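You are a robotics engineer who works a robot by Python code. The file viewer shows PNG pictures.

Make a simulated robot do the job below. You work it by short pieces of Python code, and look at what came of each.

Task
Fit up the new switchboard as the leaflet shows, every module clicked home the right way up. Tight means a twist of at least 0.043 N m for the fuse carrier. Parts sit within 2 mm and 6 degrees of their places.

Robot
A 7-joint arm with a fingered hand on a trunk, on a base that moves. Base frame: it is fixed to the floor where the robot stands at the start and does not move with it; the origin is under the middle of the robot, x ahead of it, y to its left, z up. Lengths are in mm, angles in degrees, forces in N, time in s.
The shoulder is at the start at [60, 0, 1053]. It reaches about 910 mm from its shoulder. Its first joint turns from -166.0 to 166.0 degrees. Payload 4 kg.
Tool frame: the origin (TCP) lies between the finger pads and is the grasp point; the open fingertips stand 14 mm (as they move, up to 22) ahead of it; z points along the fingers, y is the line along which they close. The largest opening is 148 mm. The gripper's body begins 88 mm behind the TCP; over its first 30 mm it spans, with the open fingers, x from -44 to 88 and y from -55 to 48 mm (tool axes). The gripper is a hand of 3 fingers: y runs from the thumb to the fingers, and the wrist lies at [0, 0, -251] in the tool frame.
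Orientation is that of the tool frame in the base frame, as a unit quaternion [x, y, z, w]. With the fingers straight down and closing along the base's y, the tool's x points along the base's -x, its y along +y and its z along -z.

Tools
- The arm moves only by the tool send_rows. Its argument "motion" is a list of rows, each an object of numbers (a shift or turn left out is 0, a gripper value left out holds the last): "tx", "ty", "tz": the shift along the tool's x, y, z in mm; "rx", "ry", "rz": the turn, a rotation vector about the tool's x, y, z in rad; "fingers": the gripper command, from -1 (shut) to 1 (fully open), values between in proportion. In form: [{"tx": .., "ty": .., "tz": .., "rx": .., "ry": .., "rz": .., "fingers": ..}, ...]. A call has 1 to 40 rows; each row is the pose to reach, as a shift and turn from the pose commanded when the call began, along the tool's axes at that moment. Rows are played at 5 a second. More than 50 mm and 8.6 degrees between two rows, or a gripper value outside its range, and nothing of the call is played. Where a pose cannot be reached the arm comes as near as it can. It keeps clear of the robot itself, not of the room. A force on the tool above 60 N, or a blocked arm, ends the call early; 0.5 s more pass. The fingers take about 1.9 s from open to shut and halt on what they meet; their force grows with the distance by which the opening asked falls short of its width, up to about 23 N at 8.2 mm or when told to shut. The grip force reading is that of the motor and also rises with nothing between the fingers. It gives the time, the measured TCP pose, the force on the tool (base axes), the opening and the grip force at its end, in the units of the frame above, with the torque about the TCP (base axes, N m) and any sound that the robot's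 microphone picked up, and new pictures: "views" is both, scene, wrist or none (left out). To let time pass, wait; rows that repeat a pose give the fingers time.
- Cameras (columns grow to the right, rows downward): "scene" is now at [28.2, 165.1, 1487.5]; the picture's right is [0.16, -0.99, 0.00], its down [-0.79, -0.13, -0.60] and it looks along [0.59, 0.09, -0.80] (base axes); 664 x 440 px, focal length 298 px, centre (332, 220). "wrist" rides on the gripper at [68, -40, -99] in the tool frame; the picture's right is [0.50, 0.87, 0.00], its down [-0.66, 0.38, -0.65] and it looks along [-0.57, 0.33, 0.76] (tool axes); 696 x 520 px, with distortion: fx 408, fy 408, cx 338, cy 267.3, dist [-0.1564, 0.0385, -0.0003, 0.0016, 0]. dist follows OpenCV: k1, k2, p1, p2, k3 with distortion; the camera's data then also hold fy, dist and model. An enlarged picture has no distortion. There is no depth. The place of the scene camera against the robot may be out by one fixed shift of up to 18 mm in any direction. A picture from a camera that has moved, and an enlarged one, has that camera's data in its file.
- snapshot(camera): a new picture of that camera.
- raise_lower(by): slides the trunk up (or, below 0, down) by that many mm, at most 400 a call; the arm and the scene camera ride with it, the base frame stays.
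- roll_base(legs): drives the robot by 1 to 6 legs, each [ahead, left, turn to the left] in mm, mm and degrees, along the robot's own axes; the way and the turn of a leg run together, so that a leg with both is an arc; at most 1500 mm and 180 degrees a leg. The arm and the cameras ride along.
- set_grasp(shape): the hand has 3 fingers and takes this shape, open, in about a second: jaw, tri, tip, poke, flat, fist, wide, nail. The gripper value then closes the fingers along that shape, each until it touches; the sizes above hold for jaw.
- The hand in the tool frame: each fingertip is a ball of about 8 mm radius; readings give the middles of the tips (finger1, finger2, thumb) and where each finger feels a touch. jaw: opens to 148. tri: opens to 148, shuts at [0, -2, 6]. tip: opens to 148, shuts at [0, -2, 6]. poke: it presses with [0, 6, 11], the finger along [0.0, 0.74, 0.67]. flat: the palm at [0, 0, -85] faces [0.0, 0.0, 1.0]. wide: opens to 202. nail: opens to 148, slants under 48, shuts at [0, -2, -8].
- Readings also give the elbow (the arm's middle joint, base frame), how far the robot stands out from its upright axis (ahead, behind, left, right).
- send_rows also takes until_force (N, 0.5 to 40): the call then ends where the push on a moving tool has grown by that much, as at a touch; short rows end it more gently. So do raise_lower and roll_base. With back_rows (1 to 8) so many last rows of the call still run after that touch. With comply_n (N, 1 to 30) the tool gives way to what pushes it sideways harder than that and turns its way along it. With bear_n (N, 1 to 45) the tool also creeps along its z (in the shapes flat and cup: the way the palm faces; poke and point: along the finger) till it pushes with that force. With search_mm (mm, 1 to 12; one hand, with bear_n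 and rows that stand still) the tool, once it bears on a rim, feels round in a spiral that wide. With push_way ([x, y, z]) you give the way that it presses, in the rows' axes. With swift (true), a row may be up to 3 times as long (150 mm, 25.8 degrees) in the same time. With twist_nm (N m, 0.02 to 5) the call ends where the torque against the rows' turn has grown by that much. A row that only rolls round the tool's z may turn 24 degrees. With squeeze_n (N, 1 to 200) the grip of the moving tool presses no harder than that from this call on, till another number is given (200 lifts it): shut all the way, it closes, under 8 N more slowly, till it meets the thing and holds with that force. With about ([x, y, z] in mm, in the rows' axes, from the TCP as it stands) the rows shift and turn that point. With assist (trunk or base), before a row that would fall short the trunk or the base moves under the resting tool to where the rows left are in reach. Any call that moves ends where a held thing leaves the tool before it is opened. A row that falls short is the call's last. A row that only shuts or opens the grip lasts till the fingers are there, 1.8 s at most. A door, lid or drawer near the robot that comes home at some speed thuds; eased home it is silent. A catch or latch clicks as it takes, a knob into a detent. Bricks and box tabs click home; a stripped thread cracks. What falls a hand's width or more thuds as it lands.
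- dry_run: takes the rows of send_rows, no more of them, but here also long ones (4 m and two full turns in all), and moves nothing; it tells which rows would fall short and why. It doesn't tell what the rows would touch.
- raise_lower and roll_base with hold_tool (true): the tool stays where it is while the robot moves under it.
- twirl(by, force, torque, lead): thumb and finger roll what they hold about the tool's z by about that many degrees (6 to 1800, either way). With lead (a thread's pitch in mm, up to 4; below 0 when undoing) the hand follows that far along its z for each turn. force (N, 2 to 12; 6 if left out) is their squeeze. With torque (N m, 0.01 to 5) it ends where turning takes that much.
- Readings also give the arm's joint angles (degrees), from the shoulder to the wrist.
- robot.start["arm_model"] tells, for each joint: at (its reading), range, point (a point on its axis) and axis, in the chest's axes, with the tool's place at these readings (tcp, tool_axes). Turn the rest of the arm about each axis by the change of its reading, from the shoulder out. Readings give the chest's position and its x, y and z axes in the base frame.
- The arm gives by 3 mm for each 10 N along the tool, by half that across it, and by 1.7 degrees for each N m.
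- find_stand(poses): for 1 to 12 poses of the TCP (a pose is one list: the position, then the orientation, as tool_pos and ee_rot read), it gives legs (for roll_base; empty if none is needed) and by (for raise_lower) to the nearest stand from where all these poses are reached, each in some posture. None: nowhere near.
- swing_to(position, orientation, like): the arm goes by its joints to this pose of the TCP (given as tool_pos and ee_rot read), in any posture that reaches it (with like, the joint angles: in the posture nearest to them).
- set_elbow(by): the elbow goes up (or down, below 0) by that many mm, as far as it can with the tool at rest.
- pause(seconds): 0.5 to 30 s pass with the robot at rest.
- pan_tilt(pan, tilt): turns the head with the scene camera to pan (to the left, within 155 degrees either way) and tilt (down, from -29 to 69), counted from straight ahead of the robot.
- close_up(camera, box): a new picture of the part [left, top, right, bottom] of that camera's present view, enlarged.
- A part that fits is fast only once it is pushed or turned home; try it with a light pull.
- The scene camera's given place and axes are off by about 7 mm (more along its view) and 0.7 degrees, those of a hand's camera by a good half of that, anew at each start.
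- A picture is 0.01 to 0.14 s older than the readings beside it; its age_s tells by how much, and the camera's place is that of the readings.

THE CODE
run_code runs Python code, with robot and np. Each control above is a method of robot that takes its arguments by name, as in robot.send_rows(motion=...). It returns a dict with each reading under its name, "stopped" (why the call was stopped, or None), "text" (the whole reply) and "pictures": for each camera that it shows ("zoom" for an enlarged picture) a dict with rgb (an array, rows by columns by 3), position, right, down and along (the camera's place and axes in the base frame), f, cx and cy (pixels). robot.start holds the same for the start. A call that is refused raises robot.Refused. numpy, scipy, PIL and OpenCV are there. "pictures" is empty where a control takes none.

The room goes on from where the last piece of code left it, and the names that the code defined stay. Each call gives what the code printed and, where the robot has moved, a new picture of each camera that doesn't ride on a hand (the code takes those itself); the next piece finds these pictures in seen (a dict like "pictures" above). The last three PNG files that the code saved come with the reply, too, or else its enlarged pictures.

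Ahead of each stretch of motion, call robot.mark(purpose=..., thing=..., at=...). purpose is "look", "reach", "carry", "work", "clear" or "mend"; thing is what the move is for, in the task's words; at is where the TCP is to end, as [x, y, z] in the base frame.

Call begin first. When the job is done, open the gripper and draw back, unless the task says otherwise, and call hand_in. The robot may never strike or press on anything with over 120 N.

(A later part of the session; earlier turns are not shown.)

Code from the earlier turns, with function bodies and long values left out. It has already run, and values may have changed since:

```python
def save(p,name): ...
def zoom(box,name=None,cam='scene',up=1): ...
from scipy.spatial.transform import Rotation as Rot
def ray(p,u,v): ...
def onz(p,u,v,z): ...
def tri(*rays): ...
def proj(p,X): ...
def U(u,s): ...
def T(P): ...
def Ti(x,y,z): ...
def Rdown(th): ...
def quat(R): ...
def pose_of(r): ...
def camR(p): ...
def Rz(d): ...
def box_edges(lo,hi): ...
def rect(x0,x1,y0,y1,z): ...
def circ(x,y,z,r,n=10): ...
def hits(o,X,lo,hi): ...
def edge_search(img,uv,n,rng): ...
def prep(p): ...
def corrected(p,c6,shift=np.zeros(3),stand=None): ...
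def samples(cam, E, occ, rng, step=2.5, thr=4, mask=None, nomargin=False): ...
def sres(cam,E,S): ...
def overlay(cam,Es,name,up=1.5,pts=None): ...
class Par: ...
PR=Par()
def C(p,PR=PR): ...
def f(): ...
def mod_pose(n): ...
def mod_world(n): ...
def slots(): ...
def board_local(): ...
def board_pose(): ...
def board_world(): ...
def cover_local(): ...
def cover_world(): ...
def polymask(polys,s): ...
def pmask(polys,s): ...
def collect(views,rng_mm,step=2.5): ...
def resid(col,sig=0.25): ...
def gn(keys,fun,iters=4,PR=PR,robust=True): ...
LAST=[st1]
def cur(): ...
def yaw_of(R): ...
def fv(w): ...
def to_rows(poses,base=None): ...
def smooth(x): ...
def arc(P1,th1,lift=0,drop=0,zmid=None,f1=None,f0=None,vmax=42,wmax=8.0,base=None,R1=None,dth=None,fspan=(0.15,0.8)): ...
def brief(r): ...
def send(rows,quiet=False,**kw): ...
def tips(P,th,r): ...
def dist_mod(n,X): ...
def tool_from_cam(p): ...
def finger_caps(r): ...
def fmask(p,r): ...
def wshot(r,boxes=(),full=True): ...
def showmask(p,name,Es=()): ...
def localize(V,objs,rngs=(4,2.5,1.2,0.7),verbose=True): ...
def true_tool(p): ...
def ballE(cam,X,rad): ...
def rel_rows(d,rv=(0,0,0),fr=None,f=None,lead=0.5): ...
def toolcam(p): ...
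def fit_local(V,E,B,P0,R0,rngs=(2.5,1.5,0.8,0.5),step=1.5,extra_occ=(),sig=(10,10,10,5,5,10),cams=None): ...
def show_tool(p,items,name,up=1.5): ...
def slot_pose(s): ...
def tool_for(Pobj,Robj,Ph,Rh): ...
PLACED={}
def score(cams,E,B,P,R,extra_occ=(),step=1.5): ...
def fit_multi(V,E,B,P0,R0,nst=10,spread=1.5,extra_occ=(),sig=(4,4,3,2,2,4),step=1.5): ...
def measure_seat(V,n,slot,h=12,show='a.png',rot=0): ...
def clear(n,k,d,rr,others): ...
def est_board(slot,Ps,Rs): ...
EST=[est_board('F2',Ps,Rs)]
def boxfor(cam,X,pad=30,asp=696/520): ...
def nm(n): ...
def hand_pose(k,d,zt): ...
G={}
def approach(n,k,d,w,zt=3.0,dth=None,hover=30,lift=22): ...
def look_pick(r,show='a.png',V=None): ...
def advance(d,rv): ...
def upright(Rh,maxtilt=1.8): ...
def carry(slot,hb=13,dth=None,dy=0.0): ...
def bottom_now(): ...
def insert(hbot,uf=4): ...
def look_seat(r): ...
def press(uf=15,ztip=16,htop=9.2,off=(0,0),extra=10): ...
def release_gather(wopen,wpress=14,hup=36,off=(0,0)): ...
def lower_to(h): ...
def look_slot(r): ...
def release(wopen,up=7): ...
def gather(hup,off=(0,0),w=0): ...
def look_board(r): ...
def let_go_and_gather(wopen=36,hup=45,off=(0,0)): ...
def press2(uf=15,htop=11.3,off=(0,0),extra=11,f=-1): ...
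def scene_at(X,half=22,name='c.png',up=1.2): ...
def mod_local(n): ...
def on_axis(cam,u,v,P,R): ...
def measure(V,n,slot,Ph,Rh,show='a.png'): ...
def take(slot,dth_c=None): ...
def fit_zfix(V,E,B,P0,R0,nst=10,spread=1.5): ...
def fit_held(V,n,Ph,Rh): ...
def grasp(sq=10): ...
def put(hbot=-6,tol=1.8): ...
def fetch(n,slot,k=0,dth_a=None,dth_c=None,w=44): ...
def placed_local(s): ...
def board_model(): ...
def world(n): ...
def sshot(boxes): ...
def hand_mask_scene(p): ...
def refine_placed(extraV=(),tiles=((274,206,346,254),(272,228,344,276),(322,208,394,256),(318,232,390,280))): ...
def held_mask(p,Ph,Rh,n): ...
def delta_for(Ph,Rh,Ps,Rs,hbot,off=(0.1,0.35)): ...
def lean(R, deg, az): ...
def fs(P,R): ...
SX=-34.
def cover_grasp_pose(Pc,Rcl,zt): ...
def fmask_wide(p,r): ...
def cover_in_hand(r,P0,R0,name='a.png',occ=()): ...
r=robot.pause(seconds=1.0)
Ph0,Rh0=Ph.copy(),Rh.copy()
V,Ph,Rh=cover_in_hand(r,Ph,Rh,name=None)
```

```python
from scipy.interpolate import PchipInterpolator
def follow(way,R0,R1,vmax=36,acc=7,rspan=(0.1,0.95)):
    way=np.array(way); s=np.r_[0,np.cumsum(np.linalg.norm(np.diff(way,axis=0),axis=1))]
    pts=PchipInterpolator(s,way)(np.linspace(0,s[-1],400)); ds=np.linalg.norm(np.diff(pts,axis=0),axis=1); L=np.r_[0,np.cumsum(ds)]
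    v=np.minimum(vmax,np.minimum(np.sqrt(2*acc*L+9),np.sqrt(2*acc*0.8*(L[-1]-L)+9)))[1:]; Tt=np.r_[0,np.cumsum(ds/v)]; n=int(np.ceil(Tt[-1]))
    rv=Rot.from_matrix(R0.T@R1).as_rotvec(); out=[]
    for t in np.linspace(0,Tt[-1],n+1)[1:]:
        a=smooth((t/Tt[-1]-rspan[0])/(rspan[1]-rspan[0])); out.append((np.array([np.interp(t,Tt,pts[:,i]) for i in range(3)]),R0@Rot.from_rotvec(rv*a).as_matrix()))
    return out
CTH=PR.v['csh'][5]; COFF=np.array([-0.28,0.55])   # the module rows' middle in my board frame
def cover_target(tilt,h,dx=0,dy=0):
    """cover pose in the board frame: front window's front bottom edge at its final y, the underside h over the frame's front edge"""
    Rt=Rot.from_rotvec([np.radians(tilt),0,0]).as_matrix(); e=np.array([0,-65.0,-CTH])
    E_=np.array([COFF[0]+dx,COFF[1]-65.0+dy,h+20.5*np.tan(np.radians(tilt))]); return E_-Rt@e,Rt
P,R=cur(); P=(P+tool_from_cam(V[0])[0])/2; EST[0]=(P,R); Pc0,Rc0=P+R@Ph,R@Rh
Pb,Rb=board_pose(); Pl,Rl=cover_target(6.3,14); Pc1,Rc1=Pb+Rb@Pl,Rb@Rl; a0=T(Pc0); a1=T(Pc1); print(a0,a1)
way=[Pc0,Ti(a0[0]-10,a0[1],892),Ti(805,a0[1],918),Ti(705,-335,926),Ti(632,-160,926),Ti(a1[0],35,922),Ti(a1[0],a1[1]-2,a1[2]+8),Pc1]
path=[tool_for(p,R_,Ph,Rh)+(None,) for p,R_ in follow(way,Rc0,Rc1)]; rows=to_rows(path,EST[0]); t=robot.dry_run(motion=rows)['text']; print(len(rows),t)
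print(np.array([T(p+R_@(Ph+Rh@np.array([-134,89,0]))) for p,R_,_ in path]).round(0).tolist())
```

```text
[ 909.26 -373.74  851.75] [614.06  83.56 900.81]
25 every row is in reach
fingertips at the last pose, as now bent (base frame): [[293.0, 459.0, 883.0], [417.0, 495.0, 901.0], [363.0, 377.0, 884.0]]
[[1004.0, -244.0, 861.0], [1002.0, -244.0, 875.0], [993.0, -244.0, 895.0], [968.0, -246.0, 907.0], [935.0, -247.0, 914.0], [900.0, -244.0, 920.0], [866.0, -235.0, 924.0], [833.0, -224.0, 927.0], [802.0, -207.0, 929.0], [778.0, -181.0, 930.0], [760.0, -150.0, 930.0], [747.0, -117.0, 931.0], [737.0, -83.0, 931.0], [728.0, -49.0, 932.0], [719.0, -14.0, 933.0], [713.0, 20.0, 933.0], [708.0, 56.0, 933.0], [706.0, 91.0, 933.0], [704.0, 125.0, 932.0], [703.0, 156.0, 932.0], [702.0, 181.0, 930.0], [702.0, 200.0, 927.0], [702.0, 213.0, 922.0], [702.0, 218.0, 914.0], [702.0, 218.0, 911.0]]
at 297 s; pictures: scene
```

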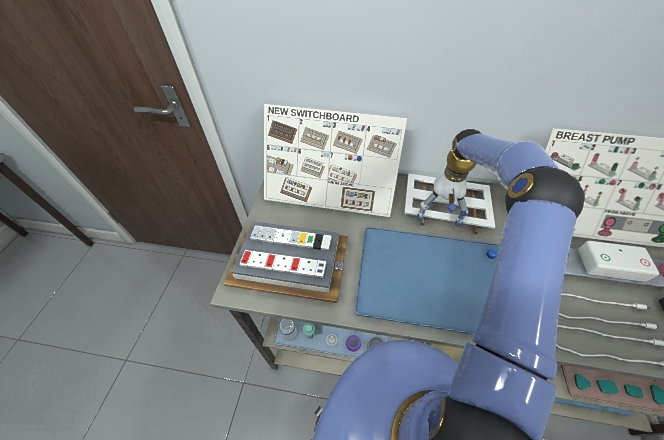

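```python
r=send(rows,views='wrist')
def look_cover(r,Ph,Rh):
    V=wshot(r,[(0,50,400,350),(296,50,696,350),(148,180,548,480),(148,0,548,300)]); E,B=cover_local()
    Ph,Rh,q=fit_multi(V,E,B,Ph,Rh,nst=10,spread=1.5,step=3,sig=(4,4,3,1,1,1))
    P,R=tool_from_cam(V[0]); Pb,Rb=board_pose(); Eb,Bb=board_model()
    Ps,Rs,q2=fit_multi(V,Eb,Bb,R.T@(Pb-P),R.T@Rb,nst=10,spread=1.5,step=2.5,extra_occ=[(Ph,Rh,lo-.3,hi+.3) for lo,hi in B],sig=(3,3,3,.5,.5,.5))
    Pl,Rl=Rs.T@(Ph-Ps),Rs.T@Rh; t=np.array(r['fingertips'])
    print('cover',Ph,q,'board',q2,'tips in cover',((t-Ph)@Rh).round(1).tolist()); print(' rel rot',Rot.from_matrix(Rl).as_rotvec(degrees=True),'centre',Pl)
    for nme,e in (('front win L',(-113,-65)),('front win R',(113,-65)),('mid bar front L',(-113,-19)),('mid bar front R',(113,-19))): print('  ',nme,Pl+Rl@np.r_[e,-CTH]-np.r_[COFF+e,0])
    print('   tips in board',((t-Ps)@Rs).round(1).tolist())
    show_tool(V[0],[(E,Ph,Rh),(Eb,Ps,Rs)],'a.png'); Rw=Rb@Rs.T; EST[0]=(Pb-Rw@Ps,Rw); G.update(Ph=Ph,Rh=Rh,Ps=Ps,Rs=Rs,V=V)
    return V
V=look_cover(r,Ph,Rh); p=zoom([215,195,365,300],'c.png',up=1.5)
```

```text
t: 302.6 | tool_pos: [351.2, 441.1, 896.8] | ee_rot: [-0.085, 0.995, 0.032, 0.045] | contact_force: [-0.1, 0.1, -1.0] | moment: [-0.02, 0.06, 0.02] | grip_width: 132.5 | finger_force: 13.9 | fingertips: [[52.1, 26.2, 9.6], [-73.9, 42.1, 4.1], [0.6, -63.0, 9.2]] | touch: [[47.9, 29.0, 9.6], [-70.1, 40.3, 3.4], [-4.8, -61.0, 6.1]] | joint angles: [-32.3, 44.0, 30.3, 97.8, -37.7, 45.0, 22.9] | joints allow a turn about the tool's z of: [220.0, -210.0]
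cover [-69.41   4.53   4.46] (1293, 0.095, 0.77, 7) board (2309, 0.116, 0.7, 6) tips in cover [[-80.7, -93.3, -6.4], [-30.0, 23.1, 0.4], [22.3, -94.7, -5.3]]
 rel rot [5.81 0.32 0.06] centre [-0.47  0.15 27.85]
   front win L [-0.18  0.54 14.52]
   front win R [-0.19  0.83 13.27]
   mid bar front L [-0.22  0.31 19.17]
   mid bar front R [-0.22  0.59 17.92]
   tips in board [[-81.2, -92.1, 12.5], [-30.5, 23.0, 30.7], [21.8, -93.5, 12.9]]
at 303 s; pictures: scene, a.png, c.png
```

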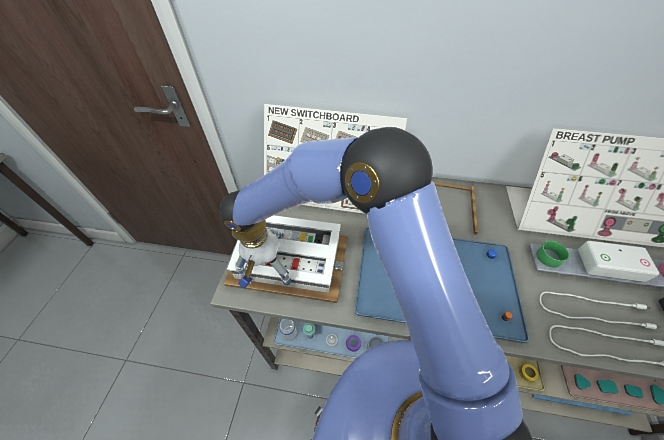

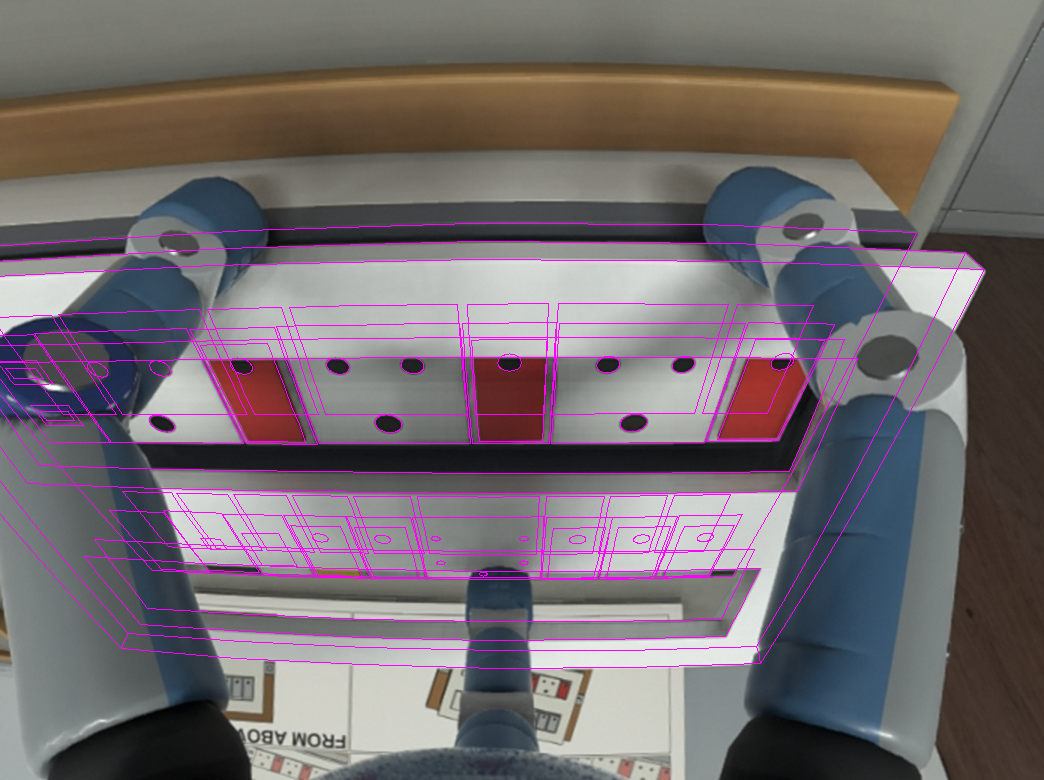

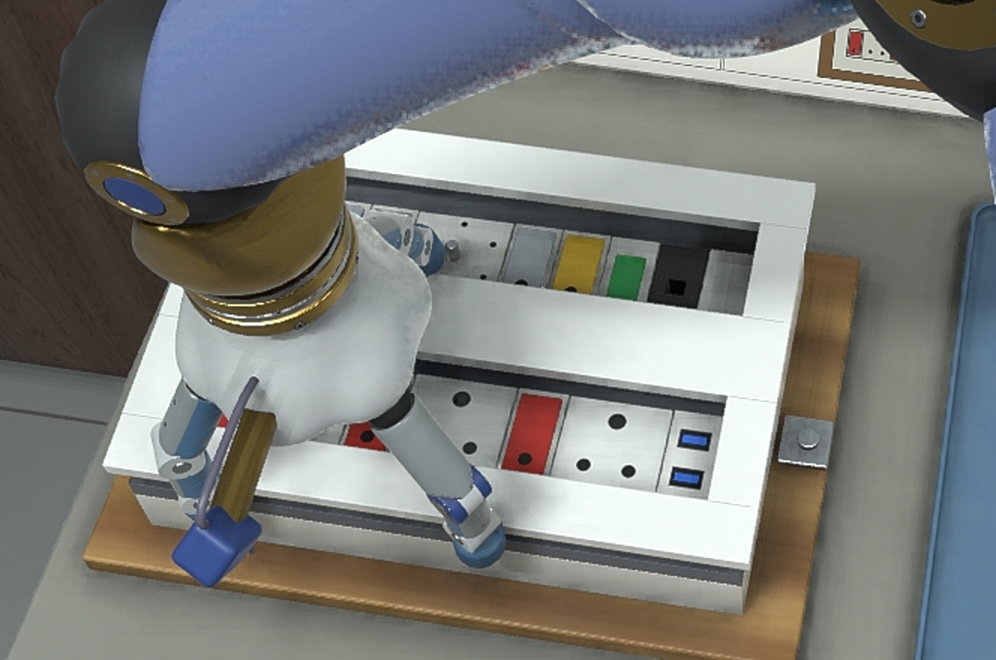

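```python
def cover_rows(targets):
    rows=[]
    for Pl,Rl in targets:
        Rd=G['Rs']@Rl@G['Rh'].T; d=G['Ps']+G['Rs']@Pl-Rd@G['Ph']; rows.append({k:round(float(v),5) for k,v in zip(('tx','ty','tz','rx','ry','rz'),np.r_[d,Rot.from_matrix(Rd).as_rotvec()])})
    return rows
rows=cover_rows([cover_target(5.9,h,dy=0.1) for h in (11,8.5,6,3.5,1.5,-0.3)]); print(rows[0],rows[-1])
r=send(rows,until_force=3.5,views='wrist'); V=look_cover(r,G['Ph'],G['Rh']); p=zoom([215,195,365,300],'c.png',up=1.5)
```

```text
{'tx': 0.50484, 'ty': -0.44703, 'tz': 0.88035, 'rx': 0.00408, 'ry': -0.00426, 'rz': 0.0007} {'tx': 1.56606, 'ty': -1.06892, 'tz': 12.11265, 'rx': 0.00408, 'ry': -0.00426, 'rz': 0.0007}
t: 304.0 | tool_pos: [350.3, 439.9, 890.8] | ee_rot: [-0.086, 0.995, 0.029, 0.046] | contact_force: [-0.8, -0.1, 0.0] | moment: [0.05, 0.1, 0.01] | grip_width: 132.8 | finger_force: 13.8 | fingertips: [[53.0, 26.7, 10.0], [-75.3, 41.9, 3.6], [0.6, -63.0, 9.2]] | touch: [[47.7, 29.9, 9.6], [-71.7, 38.4, 3.9], [-5.2, -61.4, 5.7]] | joint angles: [-32.7, 44.4, 29.9, 97.8, -37.8, 45.0, 23.1] | joints allow a turn about the tool's z of: [220.0, -210.0] | stopped in row 5: the force on the tool changed by as much as was asked; the commanded pose now lies on the row's line, as far along as the tool got
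cover [-70.02   3.8    4.25] (1287, 0.089, 0.77, 7) board (2573, 0.122, 0.7, 7) tips in cover [[-81.6, -94.8, -6.7], [-30.3, 23.7, 0.6], [22.3, -94.6, -5.3]]
 rel rot [ 5.81 -0.04 -0.5 ] centre [ 1.23 -0.63 24.55]
   front win L [ 0.95  0.91 10.55]
   front win R [ 0.95 -1.09 10.62]
   mid bar front L [ 1.35  0.67 15.2 ]
   mid bar front R [ 1.35 -1.32 15.28]
   tips in board [[-81.2, -93.5, 8.2], [-28.9, 23.2, 27.5], [22.7, -94.4, 9.7]]
at 304 s; pictures: scene, a.png, c.png
```

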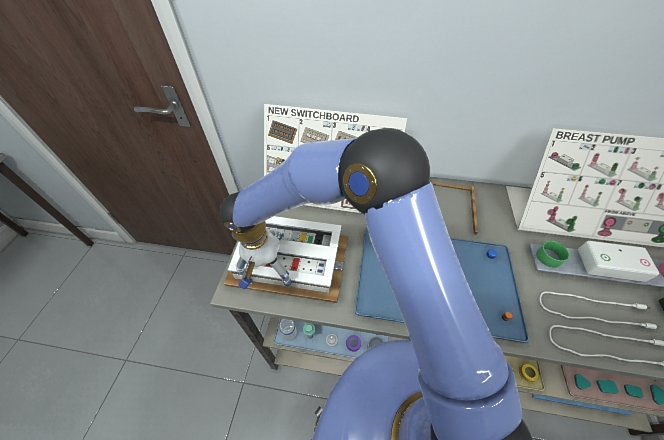

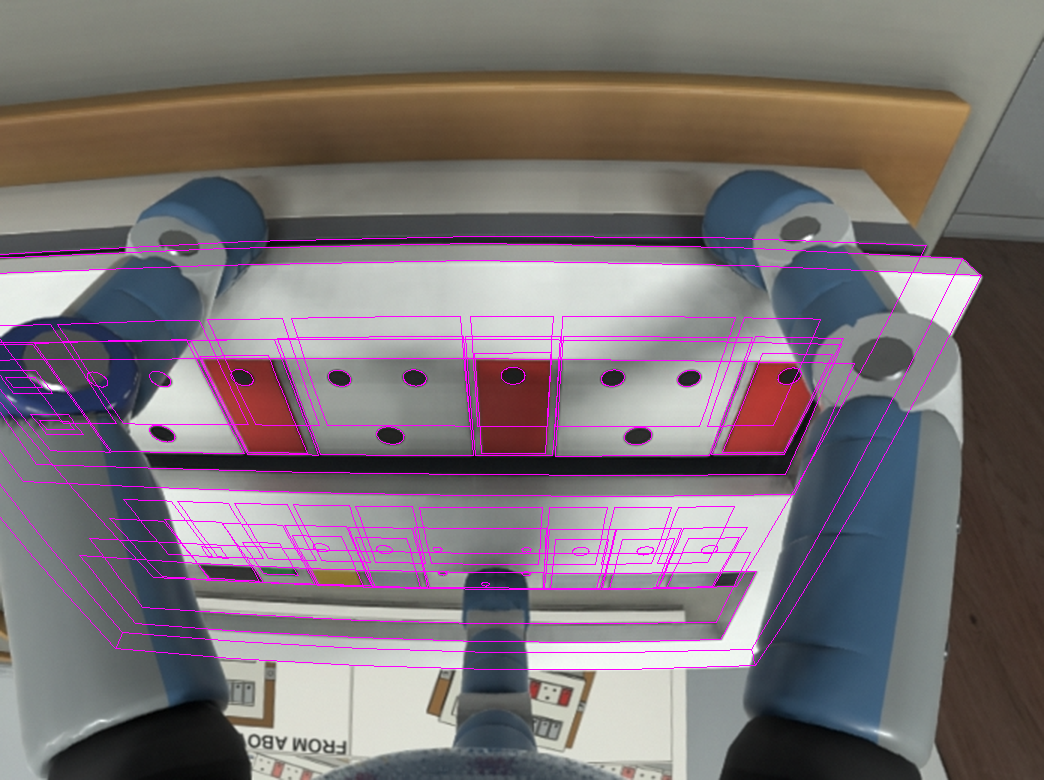

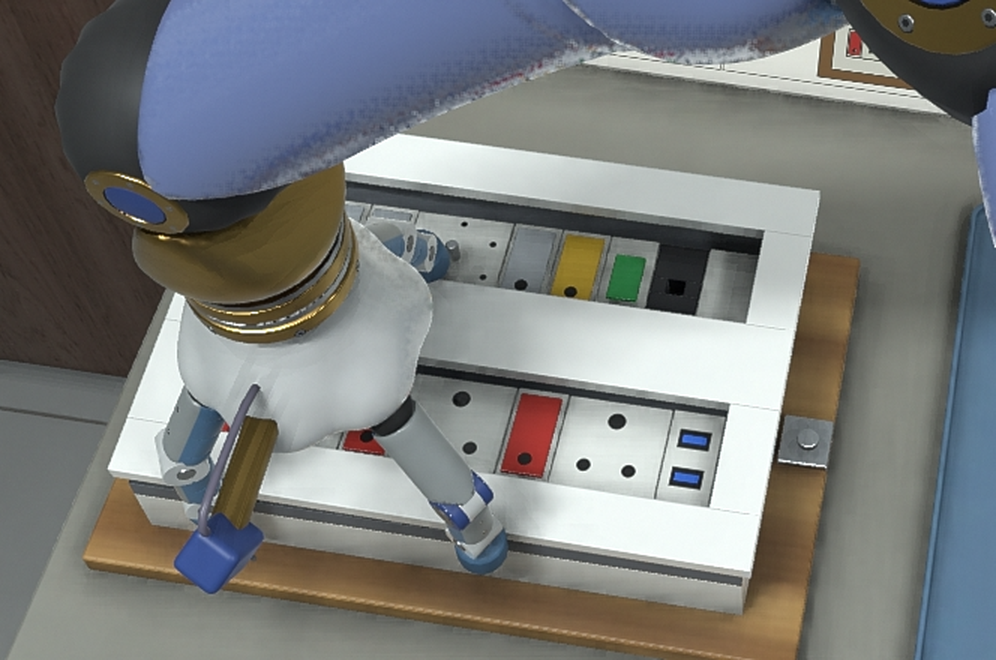

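```python
rows=cover_rows([cover_target(6.0,h,dx=-0.1,dy=-0.15) for h in (8.8,7.6,5.5,3.2,1.2,-0.5)]); print(rows[0],rows[-1])
r=send(rows,until_force=3.5,views='wrist'); V=look_cover(r,G['Ph'],G['Rh']); p=zoom([215,195,365,300],'c.png',up=1.5)
```

```text
{'tx': 0.82547, 'ty': 0.73626, 'tz': -0.43284, 'rx': -0.00277, 'ry': -0.00224, 'rz': -0.00868} {'tx': 1.71054, 'ty': 0.29291, 'tz': 8.81462, 'rx': -0.00277, 'ry': -0.00224, 'rz': -0.00868}
t: 305.4 | tool_pos: [349.4, 439.6, 891.3] | ee_rot: [-0.083, 0.995, 0.028, 0.051] | contact_force: [-1.5, -1.2, -0.9] | moment: [0.05, 0.07, -0.09] | grip_width: 132.7 | finger_force: 14.1 | fingertips: [[53.6, 25.3, 9.1], [-73.0, 43.0, 4.3], [0.6, -63.0, 9.2]] | touch: [[49.0, 27.4, 9.2], [-68.9, 40.7, 4.3], [-4.4, -61.2, 6.9]] | joint angles: [-33.4, 44.6, 29.4, 97.5, -38.2, 45.2, 23.8] | joints allow a turn about the tool's z of: [220.0, -210.0] | stopped in row 4: the force on the tool changed by as much as was asked; the commanded pose now lies on the row's line, as far along as the tool got
cover [-68.81   5.24   4.76] (1277, 0.09, 0.77, 1) board (2611, 0.124, 0.69, 6) tips in cover [[-80.3, -94.3, -8.1], [-30.2, 23.1, 0.1], [22.7, -94.6, -5.5]]
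 rel rot [5.5  0.65 0.44] centre [-1.63 -1.14 23.58]
   front win L [-0.96 -1.61 11.2 ]
   front win R [-0.99  0.25  8.71]
   mid bar front L [-1.29 -1.83 15.61]
   mid bar front R [-1.31  0.04 13.13]
   tips in board [[-81.3, -94.9, 7.4], [-32.0, 21.6, 26.2], [21.6, -94.6, 8.8]]
at 305 s; pictures: scene, a.png, c.png
```

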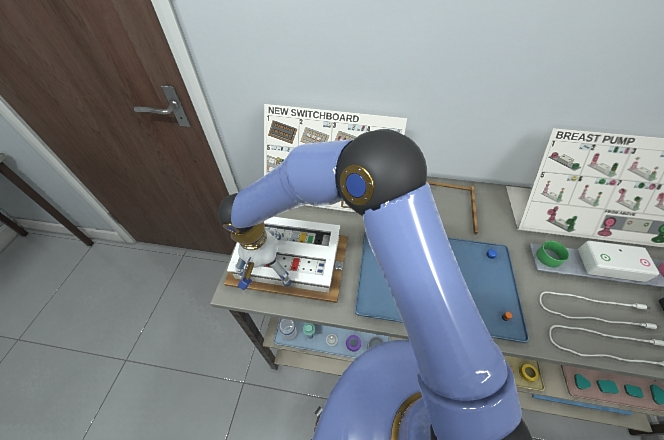

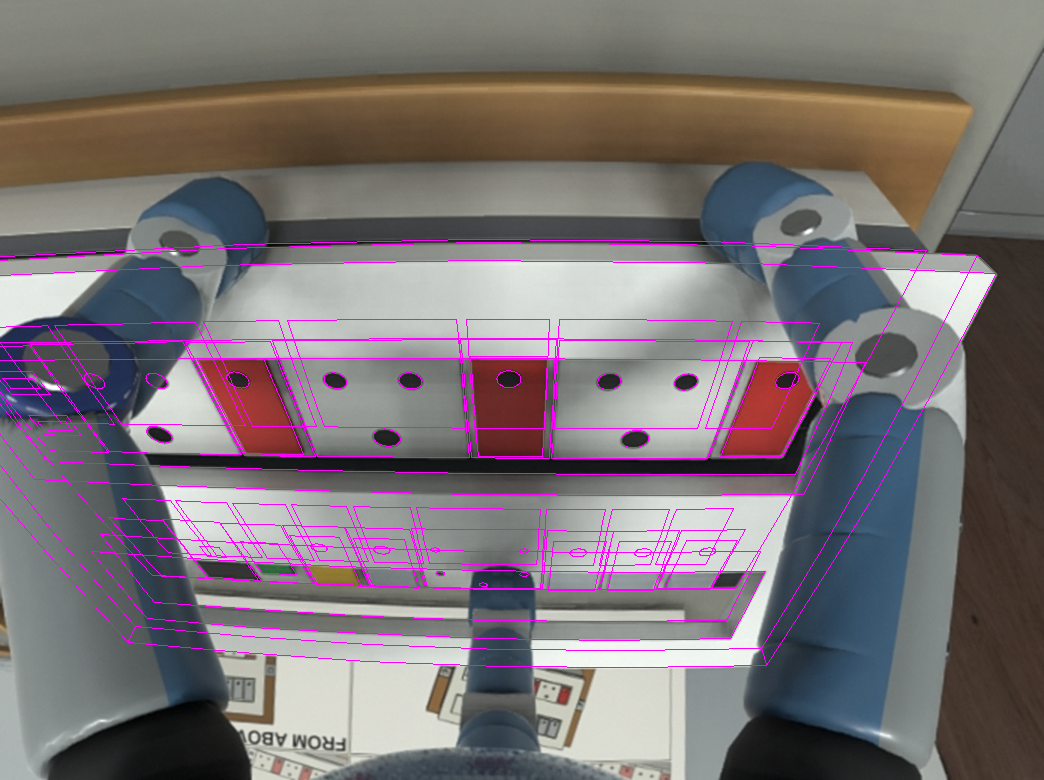

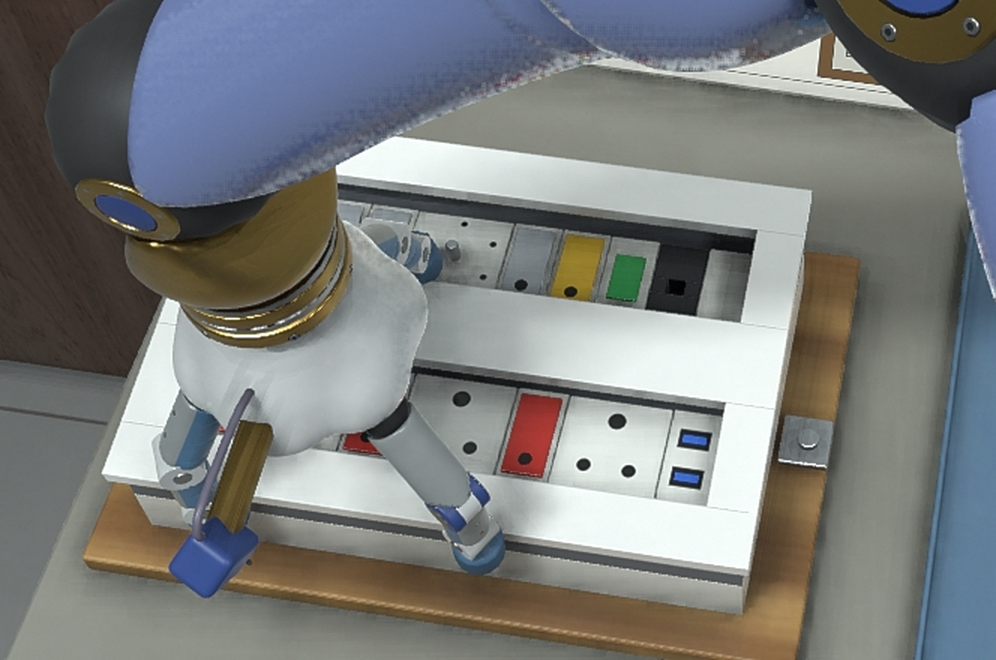

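```python
PR.add('cv',np.zeros(6))
def cv_pose():
    v=PR.v['cv']; Pb,Rb=board_pose(); return Pb+Rb@v[:3],Rb@Rot.from_rotvec(v[3:],degrees=True).as_matrix()
_world2=world
def world(n):
    if n=='cv':
        E,B=cover_local(); P,R=cv_pose(); return E@R.T+P,[(P,R,lo,hi) for lo,hi in B]
    return _world2(n)
def joint_cover(V,tiles=((270,212,342,260),(268,244,340,292),(220,244,292,292)),show=True,armmask=None):
    PR.v['cv']=np.r_[G['Rs'].T@(G['Ph']-G['Ps']),Rot.from_matrix(G['Rs'].T@G['Rh']).as_rotvec(degrees=True)]
    S=sshot(tiles); ks='n_'+S[0]['shot']; PR.v[ks]=PR.v['n_s118'].copy(); PR.prior[ks]=(PR.v[ks].copy(),np.array([2,2,2,.1,.1,.1]))
    P,R=EST[0]; t=np.array(V[0]['r']['fingertips'])
    pts=np.concatenate([np.array([[0,0,-90],[0,0,-120],[0,0,-160],[0,0,-200],[0,0,-250],[68,-40,-99],[45,-25,-110]])]+[np.linspace(a,b,5) for a,b,_ in finger_caps(V[0]['r'])])@R.T+P
    rad=np.r_[[55,56,50,50,65,25,20],np.repeat([c[2]+1 for c in finger_caps(V[0]['r'])],5)]
    for p in S:
        def m(X,uv,o=C(p)['position']):
            q=pts-o; d=X-o; L=np.linalg.norm(d,axis=1); d=d/L[:,None]; s=np.clip(d@q.T,0,L[:,None])
            return (((q**2).sum(1)[None]-2*s*(d@q.T)+s*s)>rad[None]**2).all(1)
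        p['mask']=m
    kw='n_'+V[0]['shot']; PR.prior[kw]=(np.zeros(6),np.array([5,5,5,.5,.5,.5]))
    # start the wrist shot from the board fit
    nom=corrected(V[0],PR.v['cW']); tc=toolcam(V[0]); Rw=R@camR(tc); PR.v[kw]=np.r_[P+R@tc['position']-nom['position'],Rot.from_matrix(Rw@camR(nom).T).as_rotvec(degrees=True)]
    objs=['board','cv']+['@'+s for s in PLACED]
    for rng in (2.0,1.3,0.9,0.6,0.5):
        col=collect([(p,objs) for p in V+S],rng,step=2); gn([ks,kw,'cv'],lambda:resid(col,sig=max(.2,rng/4)),iters=2)
    v=PR.v['cv']; Pl,Rl=v[:3],Rot.from_rotvec(v[3:],degrees=True).as_matrix()
    print('joint',v,'res',[round(float(np.median(abs(resid([c_],1)))),3) for c_ in col if c_[1]])
    for nme,e in (('front win L',(-113,-65)),('front win R',(113,-65)),('mid bar front L',(-113,-19)),('mid bar front R',(113,-19)),('back win L',(-113,65)),('back win R',(113,65))): print('  ',nme,Pl+Rl@np.r_[e,-CTH]-np.r_[COFF+e,0])
    P,R=true_tool(V[0]); EST[0]=(P,R); Pb,Rb=board_pose(); Pc_,Rc_=cv_pose(); G.update(Ps=R.T@(Pb-P),Rs=R.T@Rb,Ph=R.T@(Pc_-P),Rh=R.T@Rc_)
    if show: overlay(C(S[1]),[world('cv')[0]]+[world('@'+s)[0] for s in ('F5','F6','F7')],'b.png',up=1.6)
    return S
S=joint_cover(V); save(S[2],'c.png'); p=zoom([420,130,696,337],'a.png',cam='wrist',up=1.5)
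```

```text
joint [-1.49 -0.62 23.26  5.69  0.71  0.53] res [0.13, 0.112, 0.102, 0.13, 0.085, 0.141, 0.1, 0.058]
   front win L [-0.73 -1.22 10.78]
   front win R [-0.76  0.99  8.07]
   mid bar front L [-1.13 -1.45 15.34]
   mid bar front R [-1.15  0.77 12.63]
   back win L [-1.84 -1.86 23.68]
   back win R [-1.87  0.35 20.97]
at 305 s; pictures: b.png, c.png, a.png
```

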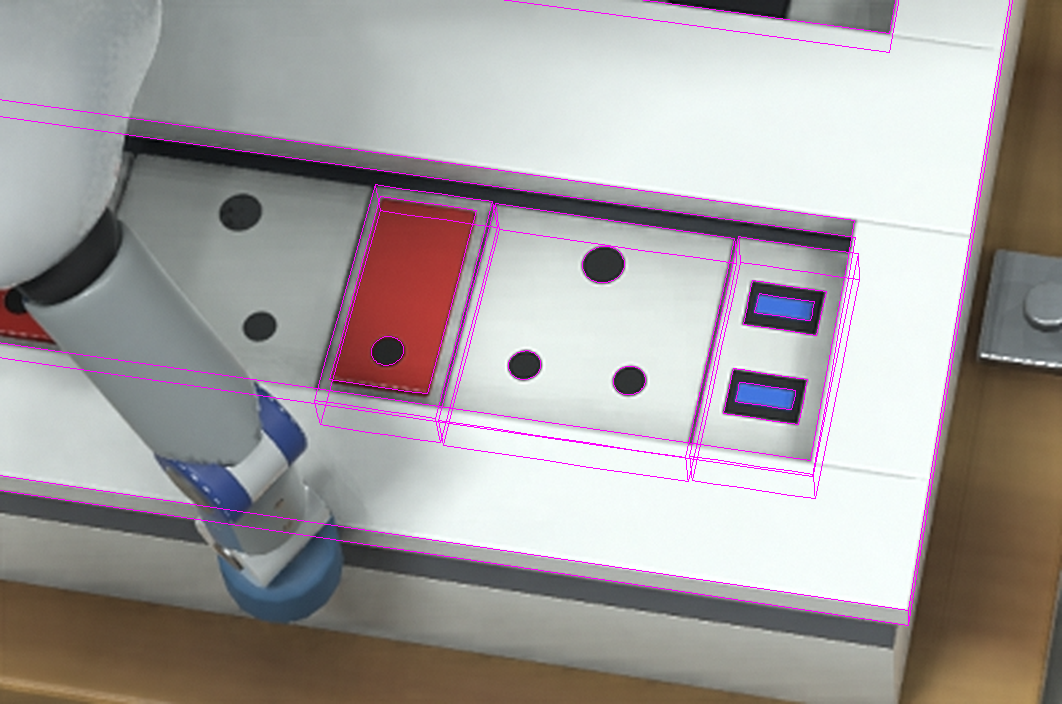

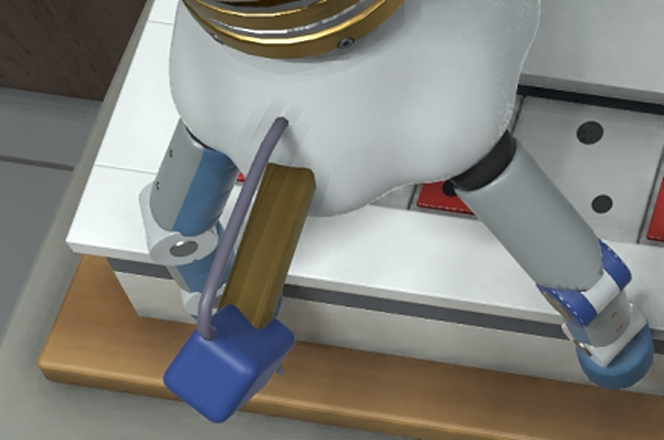

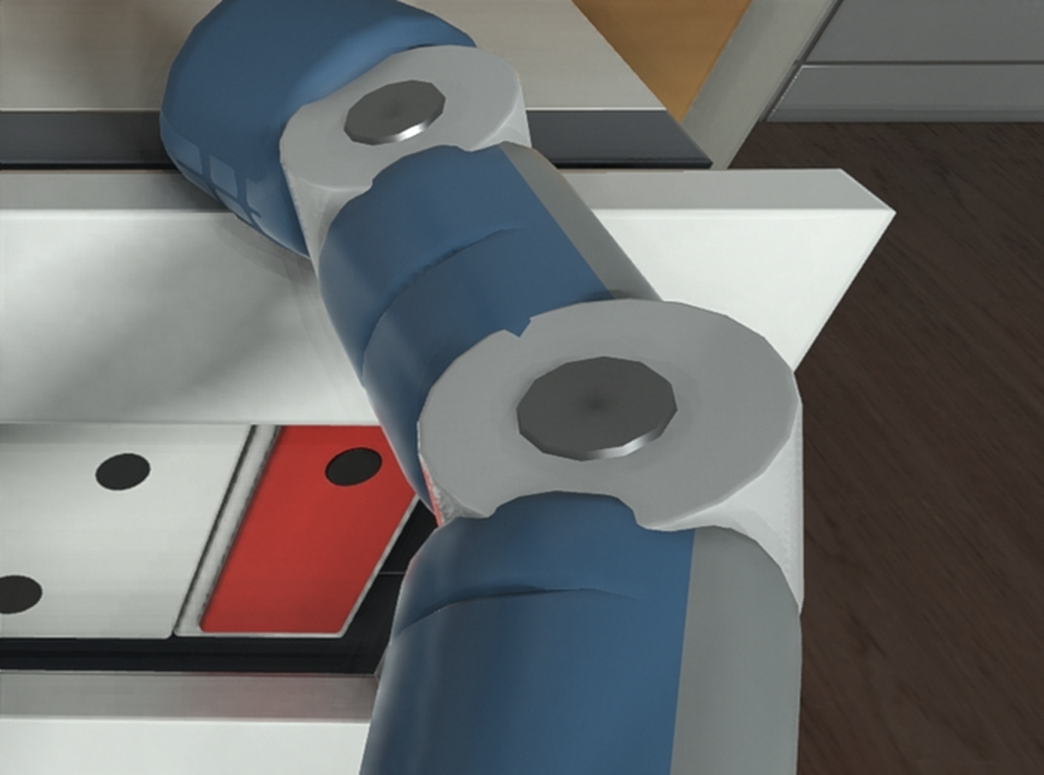

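```python
import inspect
r=robot.snapshot(camera='wrist'); print(r['text'])
save(r['pictures']['wrist']['rgb'],'a.png') if False else None
from PIL import Image
Image.fromarray(r['pictures']['wrist']['rgb']).resize((1392,1040),Image.LANCZOS).save('a.png')
p=zoom([205,185,375,305]); Image.fromarray(p['rgb']).resize((1328,880),Image.LANCZOS).save('b.png')
print(LAST[0]['text'])
```

```text
taken
t: 305.4
tool_pos: [349.4, 439.6, 891.3]
ee_rot: [-0.083, 0.995, 0.028, 0.051]
contact_force: [-1.5, -1.2, -0.9]
moment: [0.05, 0.07, -0.09]
grip_width: 132.7
finger_force: 14.1
shape: wide
fingertips: [[53.6, 25.3, 9.1], [-73.0, 43.0, 4.3], [0.6, -63.0, 9.2]]
touch: [[49.0, 27.4, 9.2], [-68.9, 40.7, 4.3], [-4.4, -61.2, 6.9]]
joint angles: [-33.4, 44.6, 29.4, 97.5, -38.2, 45.2, 23.8]
elbow: [425.7, 191.0, 1344.7]
joints allow a turn about the tool's z of: [220.0, -210.0]
trunk travel left (down, up): [-561.0, 29.0]
robot x, y, heading: [326.6, -101.3, 40.3]
stands out: [467.0, 342.0, 468.0, 296.0]
chest position: [324.0, -102.1, 1124.4]
chest axes: [[0.7611, 0.6486, 0.0], [-0.6486, 0.7611, -0.0002], [-0.0001, 0.0002, 1.0]]
head pan, tilt: [9.1, 53.4]
stopped in row 4: the force on the tool changed by as much as was asked; the commanded pose now lies on the row's line, as far along as the tool got
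at 305 s; pictures: a.png, b.png
```

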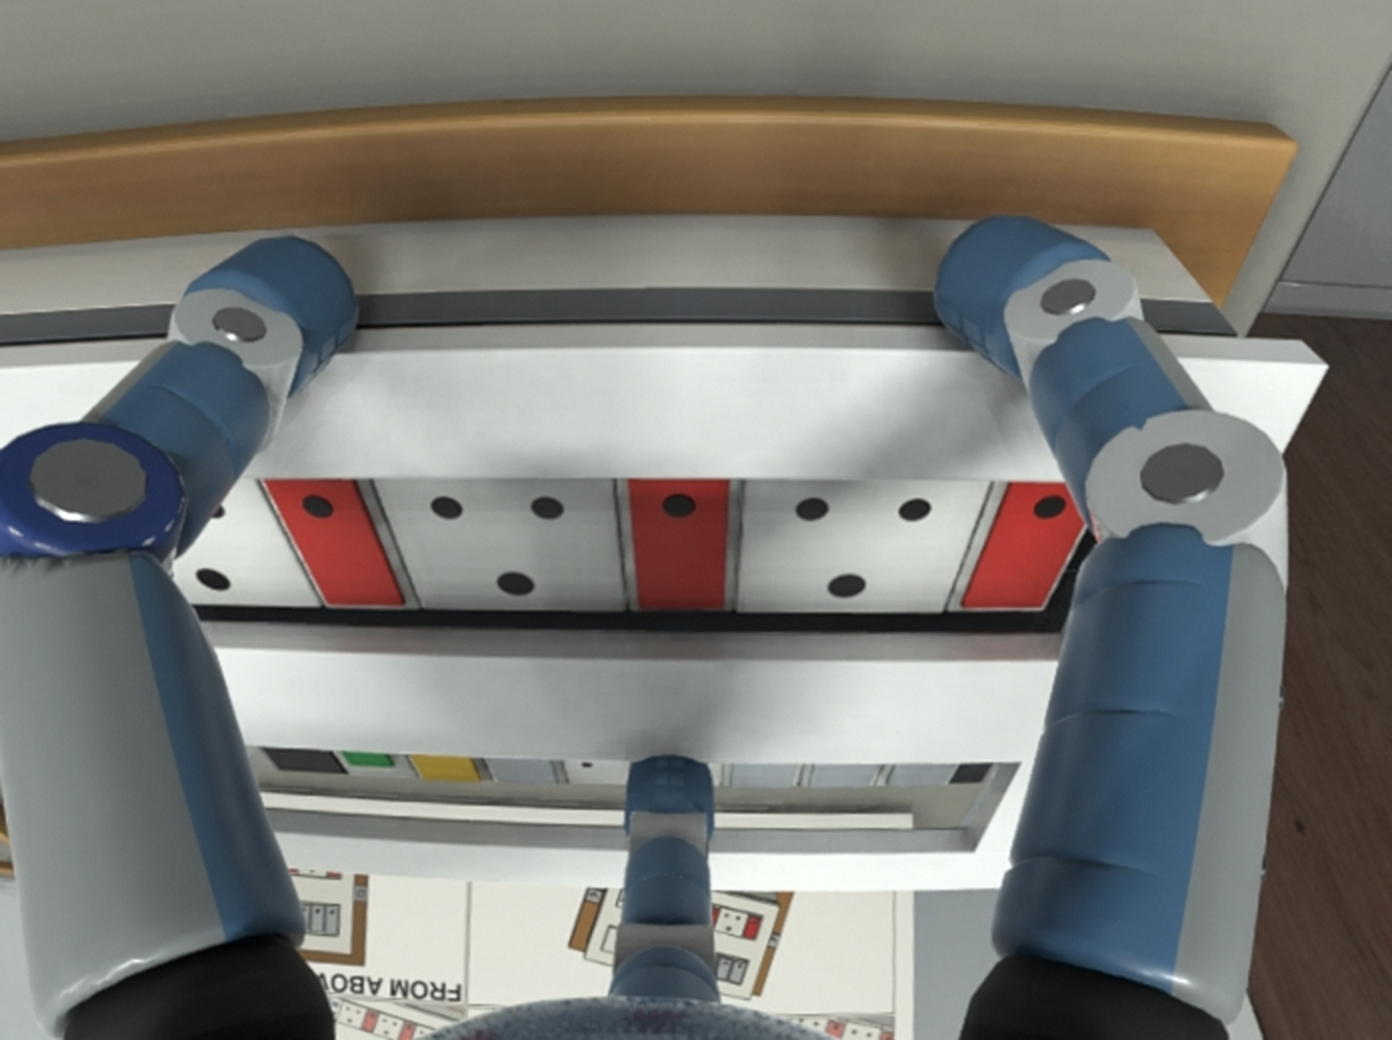

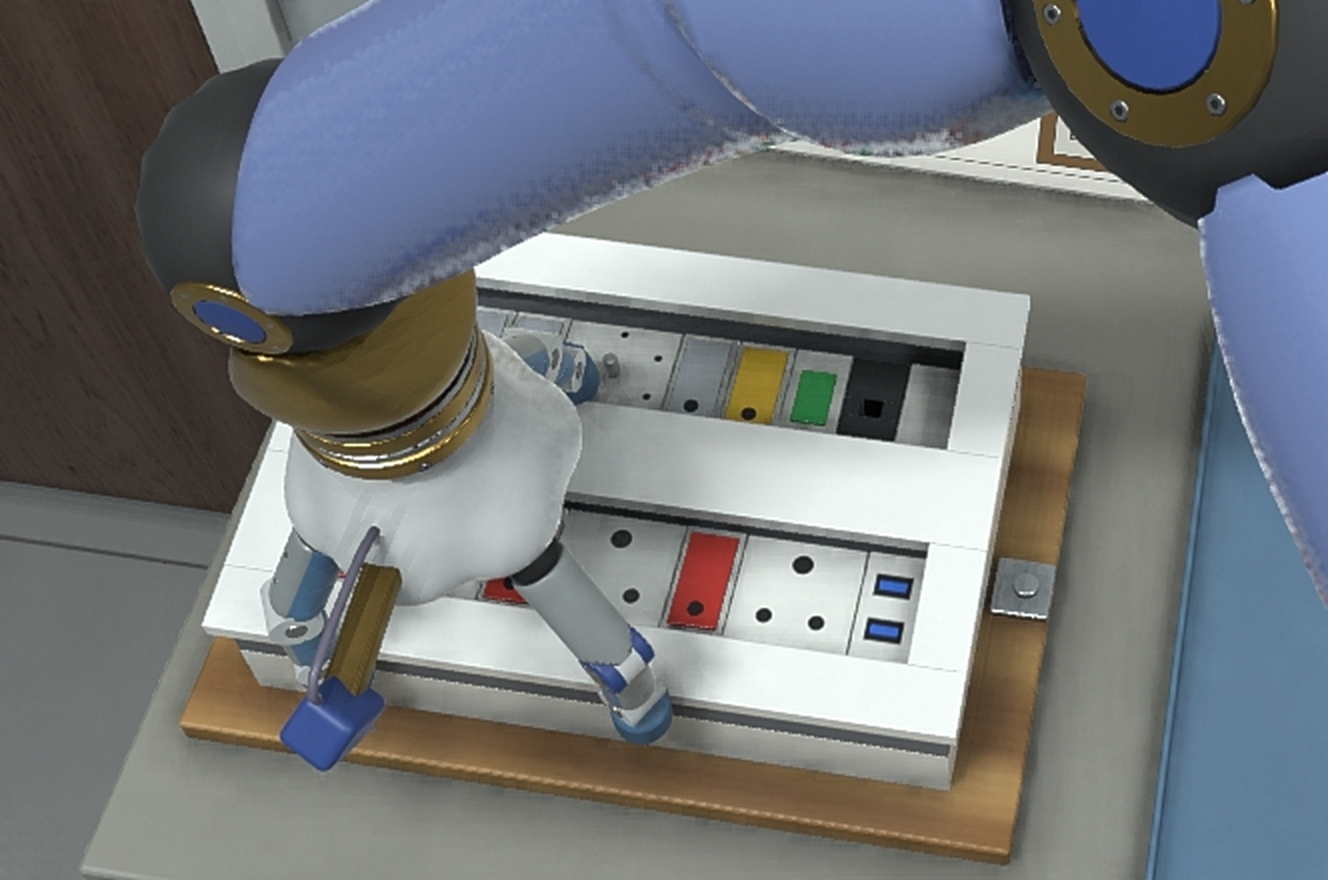

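```python
Pl,Rl=cover_target(5.7,9.3,0,-0.6)
P0=G['Rs'].T@(G['Ph']-G['Ps']); R0=G['Rs'].T@G['Rh']
mid=(P0+np.array([0,0,1.5]),R0)
rows=cover_rows([mid,(Pl,Rl),(Pl,Rl)]); print(rows)
P,R=EST[0]; robot.mark(purpose='carry',thing='cover plate',at=[float(v) for v in P+R@np.array([rows[-1][k] for k in('tx','ty','tz')])])
r=send(rows[:2],views='wrist')
V=look_cover(r,G['Ph'],G['Rh']); S=joint_cover(V)
```

```text
[{'tx': -0.16739, 'ty': 0.0767, 'tz': -1.46975, 'rx': 0.0, 'ry': -0.0, 'rz': -0.0}, {'tx': -0.33083, 'ty': -0.55919, 'tz': -1.53638, 'rx': 0.01117, 'ry': -0.0067, 'rz': 0.00836}, {'tx': -0.33083, 'ty': -0.55919, 'tz': -1.53638, 'rx': 0.01117, 'ry': -0.0067, 'rz': 0.00836}]
t: 306.1 | tool_pos: [350.6, 439.3, 892.6] | ee_rot: [-0.082, 0.995, 0.026, 0.052] | contact_force: [0.7, 1.2, -0.2] | moment: [-0.01, 0.08, -0.01] | grip_width: 133.0 | finger_force: 14.1 | fingertips: [[52.4, 25.4, 9.9], [-73.7, 42.6, 4.7], [0.6, -63.0, 9.2]] | touch: [[47.4, 27.2, 8.9], [-70.4, 40.0, 4.3], [-5.4, -61.2, 7.4]] | joint angles: [-33.4, 44.5, 29.5, 97.2, -37.8, 45.9, 23.6] | joints allow a turn about the tool's z of: [220.0, -210.0]
cover [-69.39   4.5    4.65] (1276, 0.085, 0.8, 7) board (2501, 0.125, 0.69, 4) tips in cover [[-80.0, -93.9, -8.6], [-30.6, 23.2, -0.4], [22.4, -94.6, -5.5]]
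 rel rot [ 5.48  0.17 -0.23] centre [ 0.17 -1.16 25.65]
   front win L [ 0.15 -0.27 12.4 ]
   front win R [ 0.14 -1.13 11.71]
   mid bar front L [ 0.35 -0.48 16.79]
   mid bar front R [ 0.34 -1.34 16.1 ]
   tips in board [[-80.2, -93.6, 8.4], [-30.3, 22.1, 27.6], [22.2, -94.8, 11.1]]
joint [ 0.29 -0.61 25.31  5.66  0.23 -0.12] res [0.132, 0.107, 0.101, 0.123, 0.082, 0.12, 0.107, 0.056]
   front win L [ 0.39  0.11 11.97]
   front win R [ 0.39 -0.33 11.04]
   mid bar front L [ 0.5  -0.12 16.51]
   mid bar front R [ 0.5  -0.56 15.58]
   back win L [ 0.7  -0.53 24.8 ]
   back win R [ 0.69 -0.97 23.87]
at 306 s; pictures: scene, a.png, b.png
```

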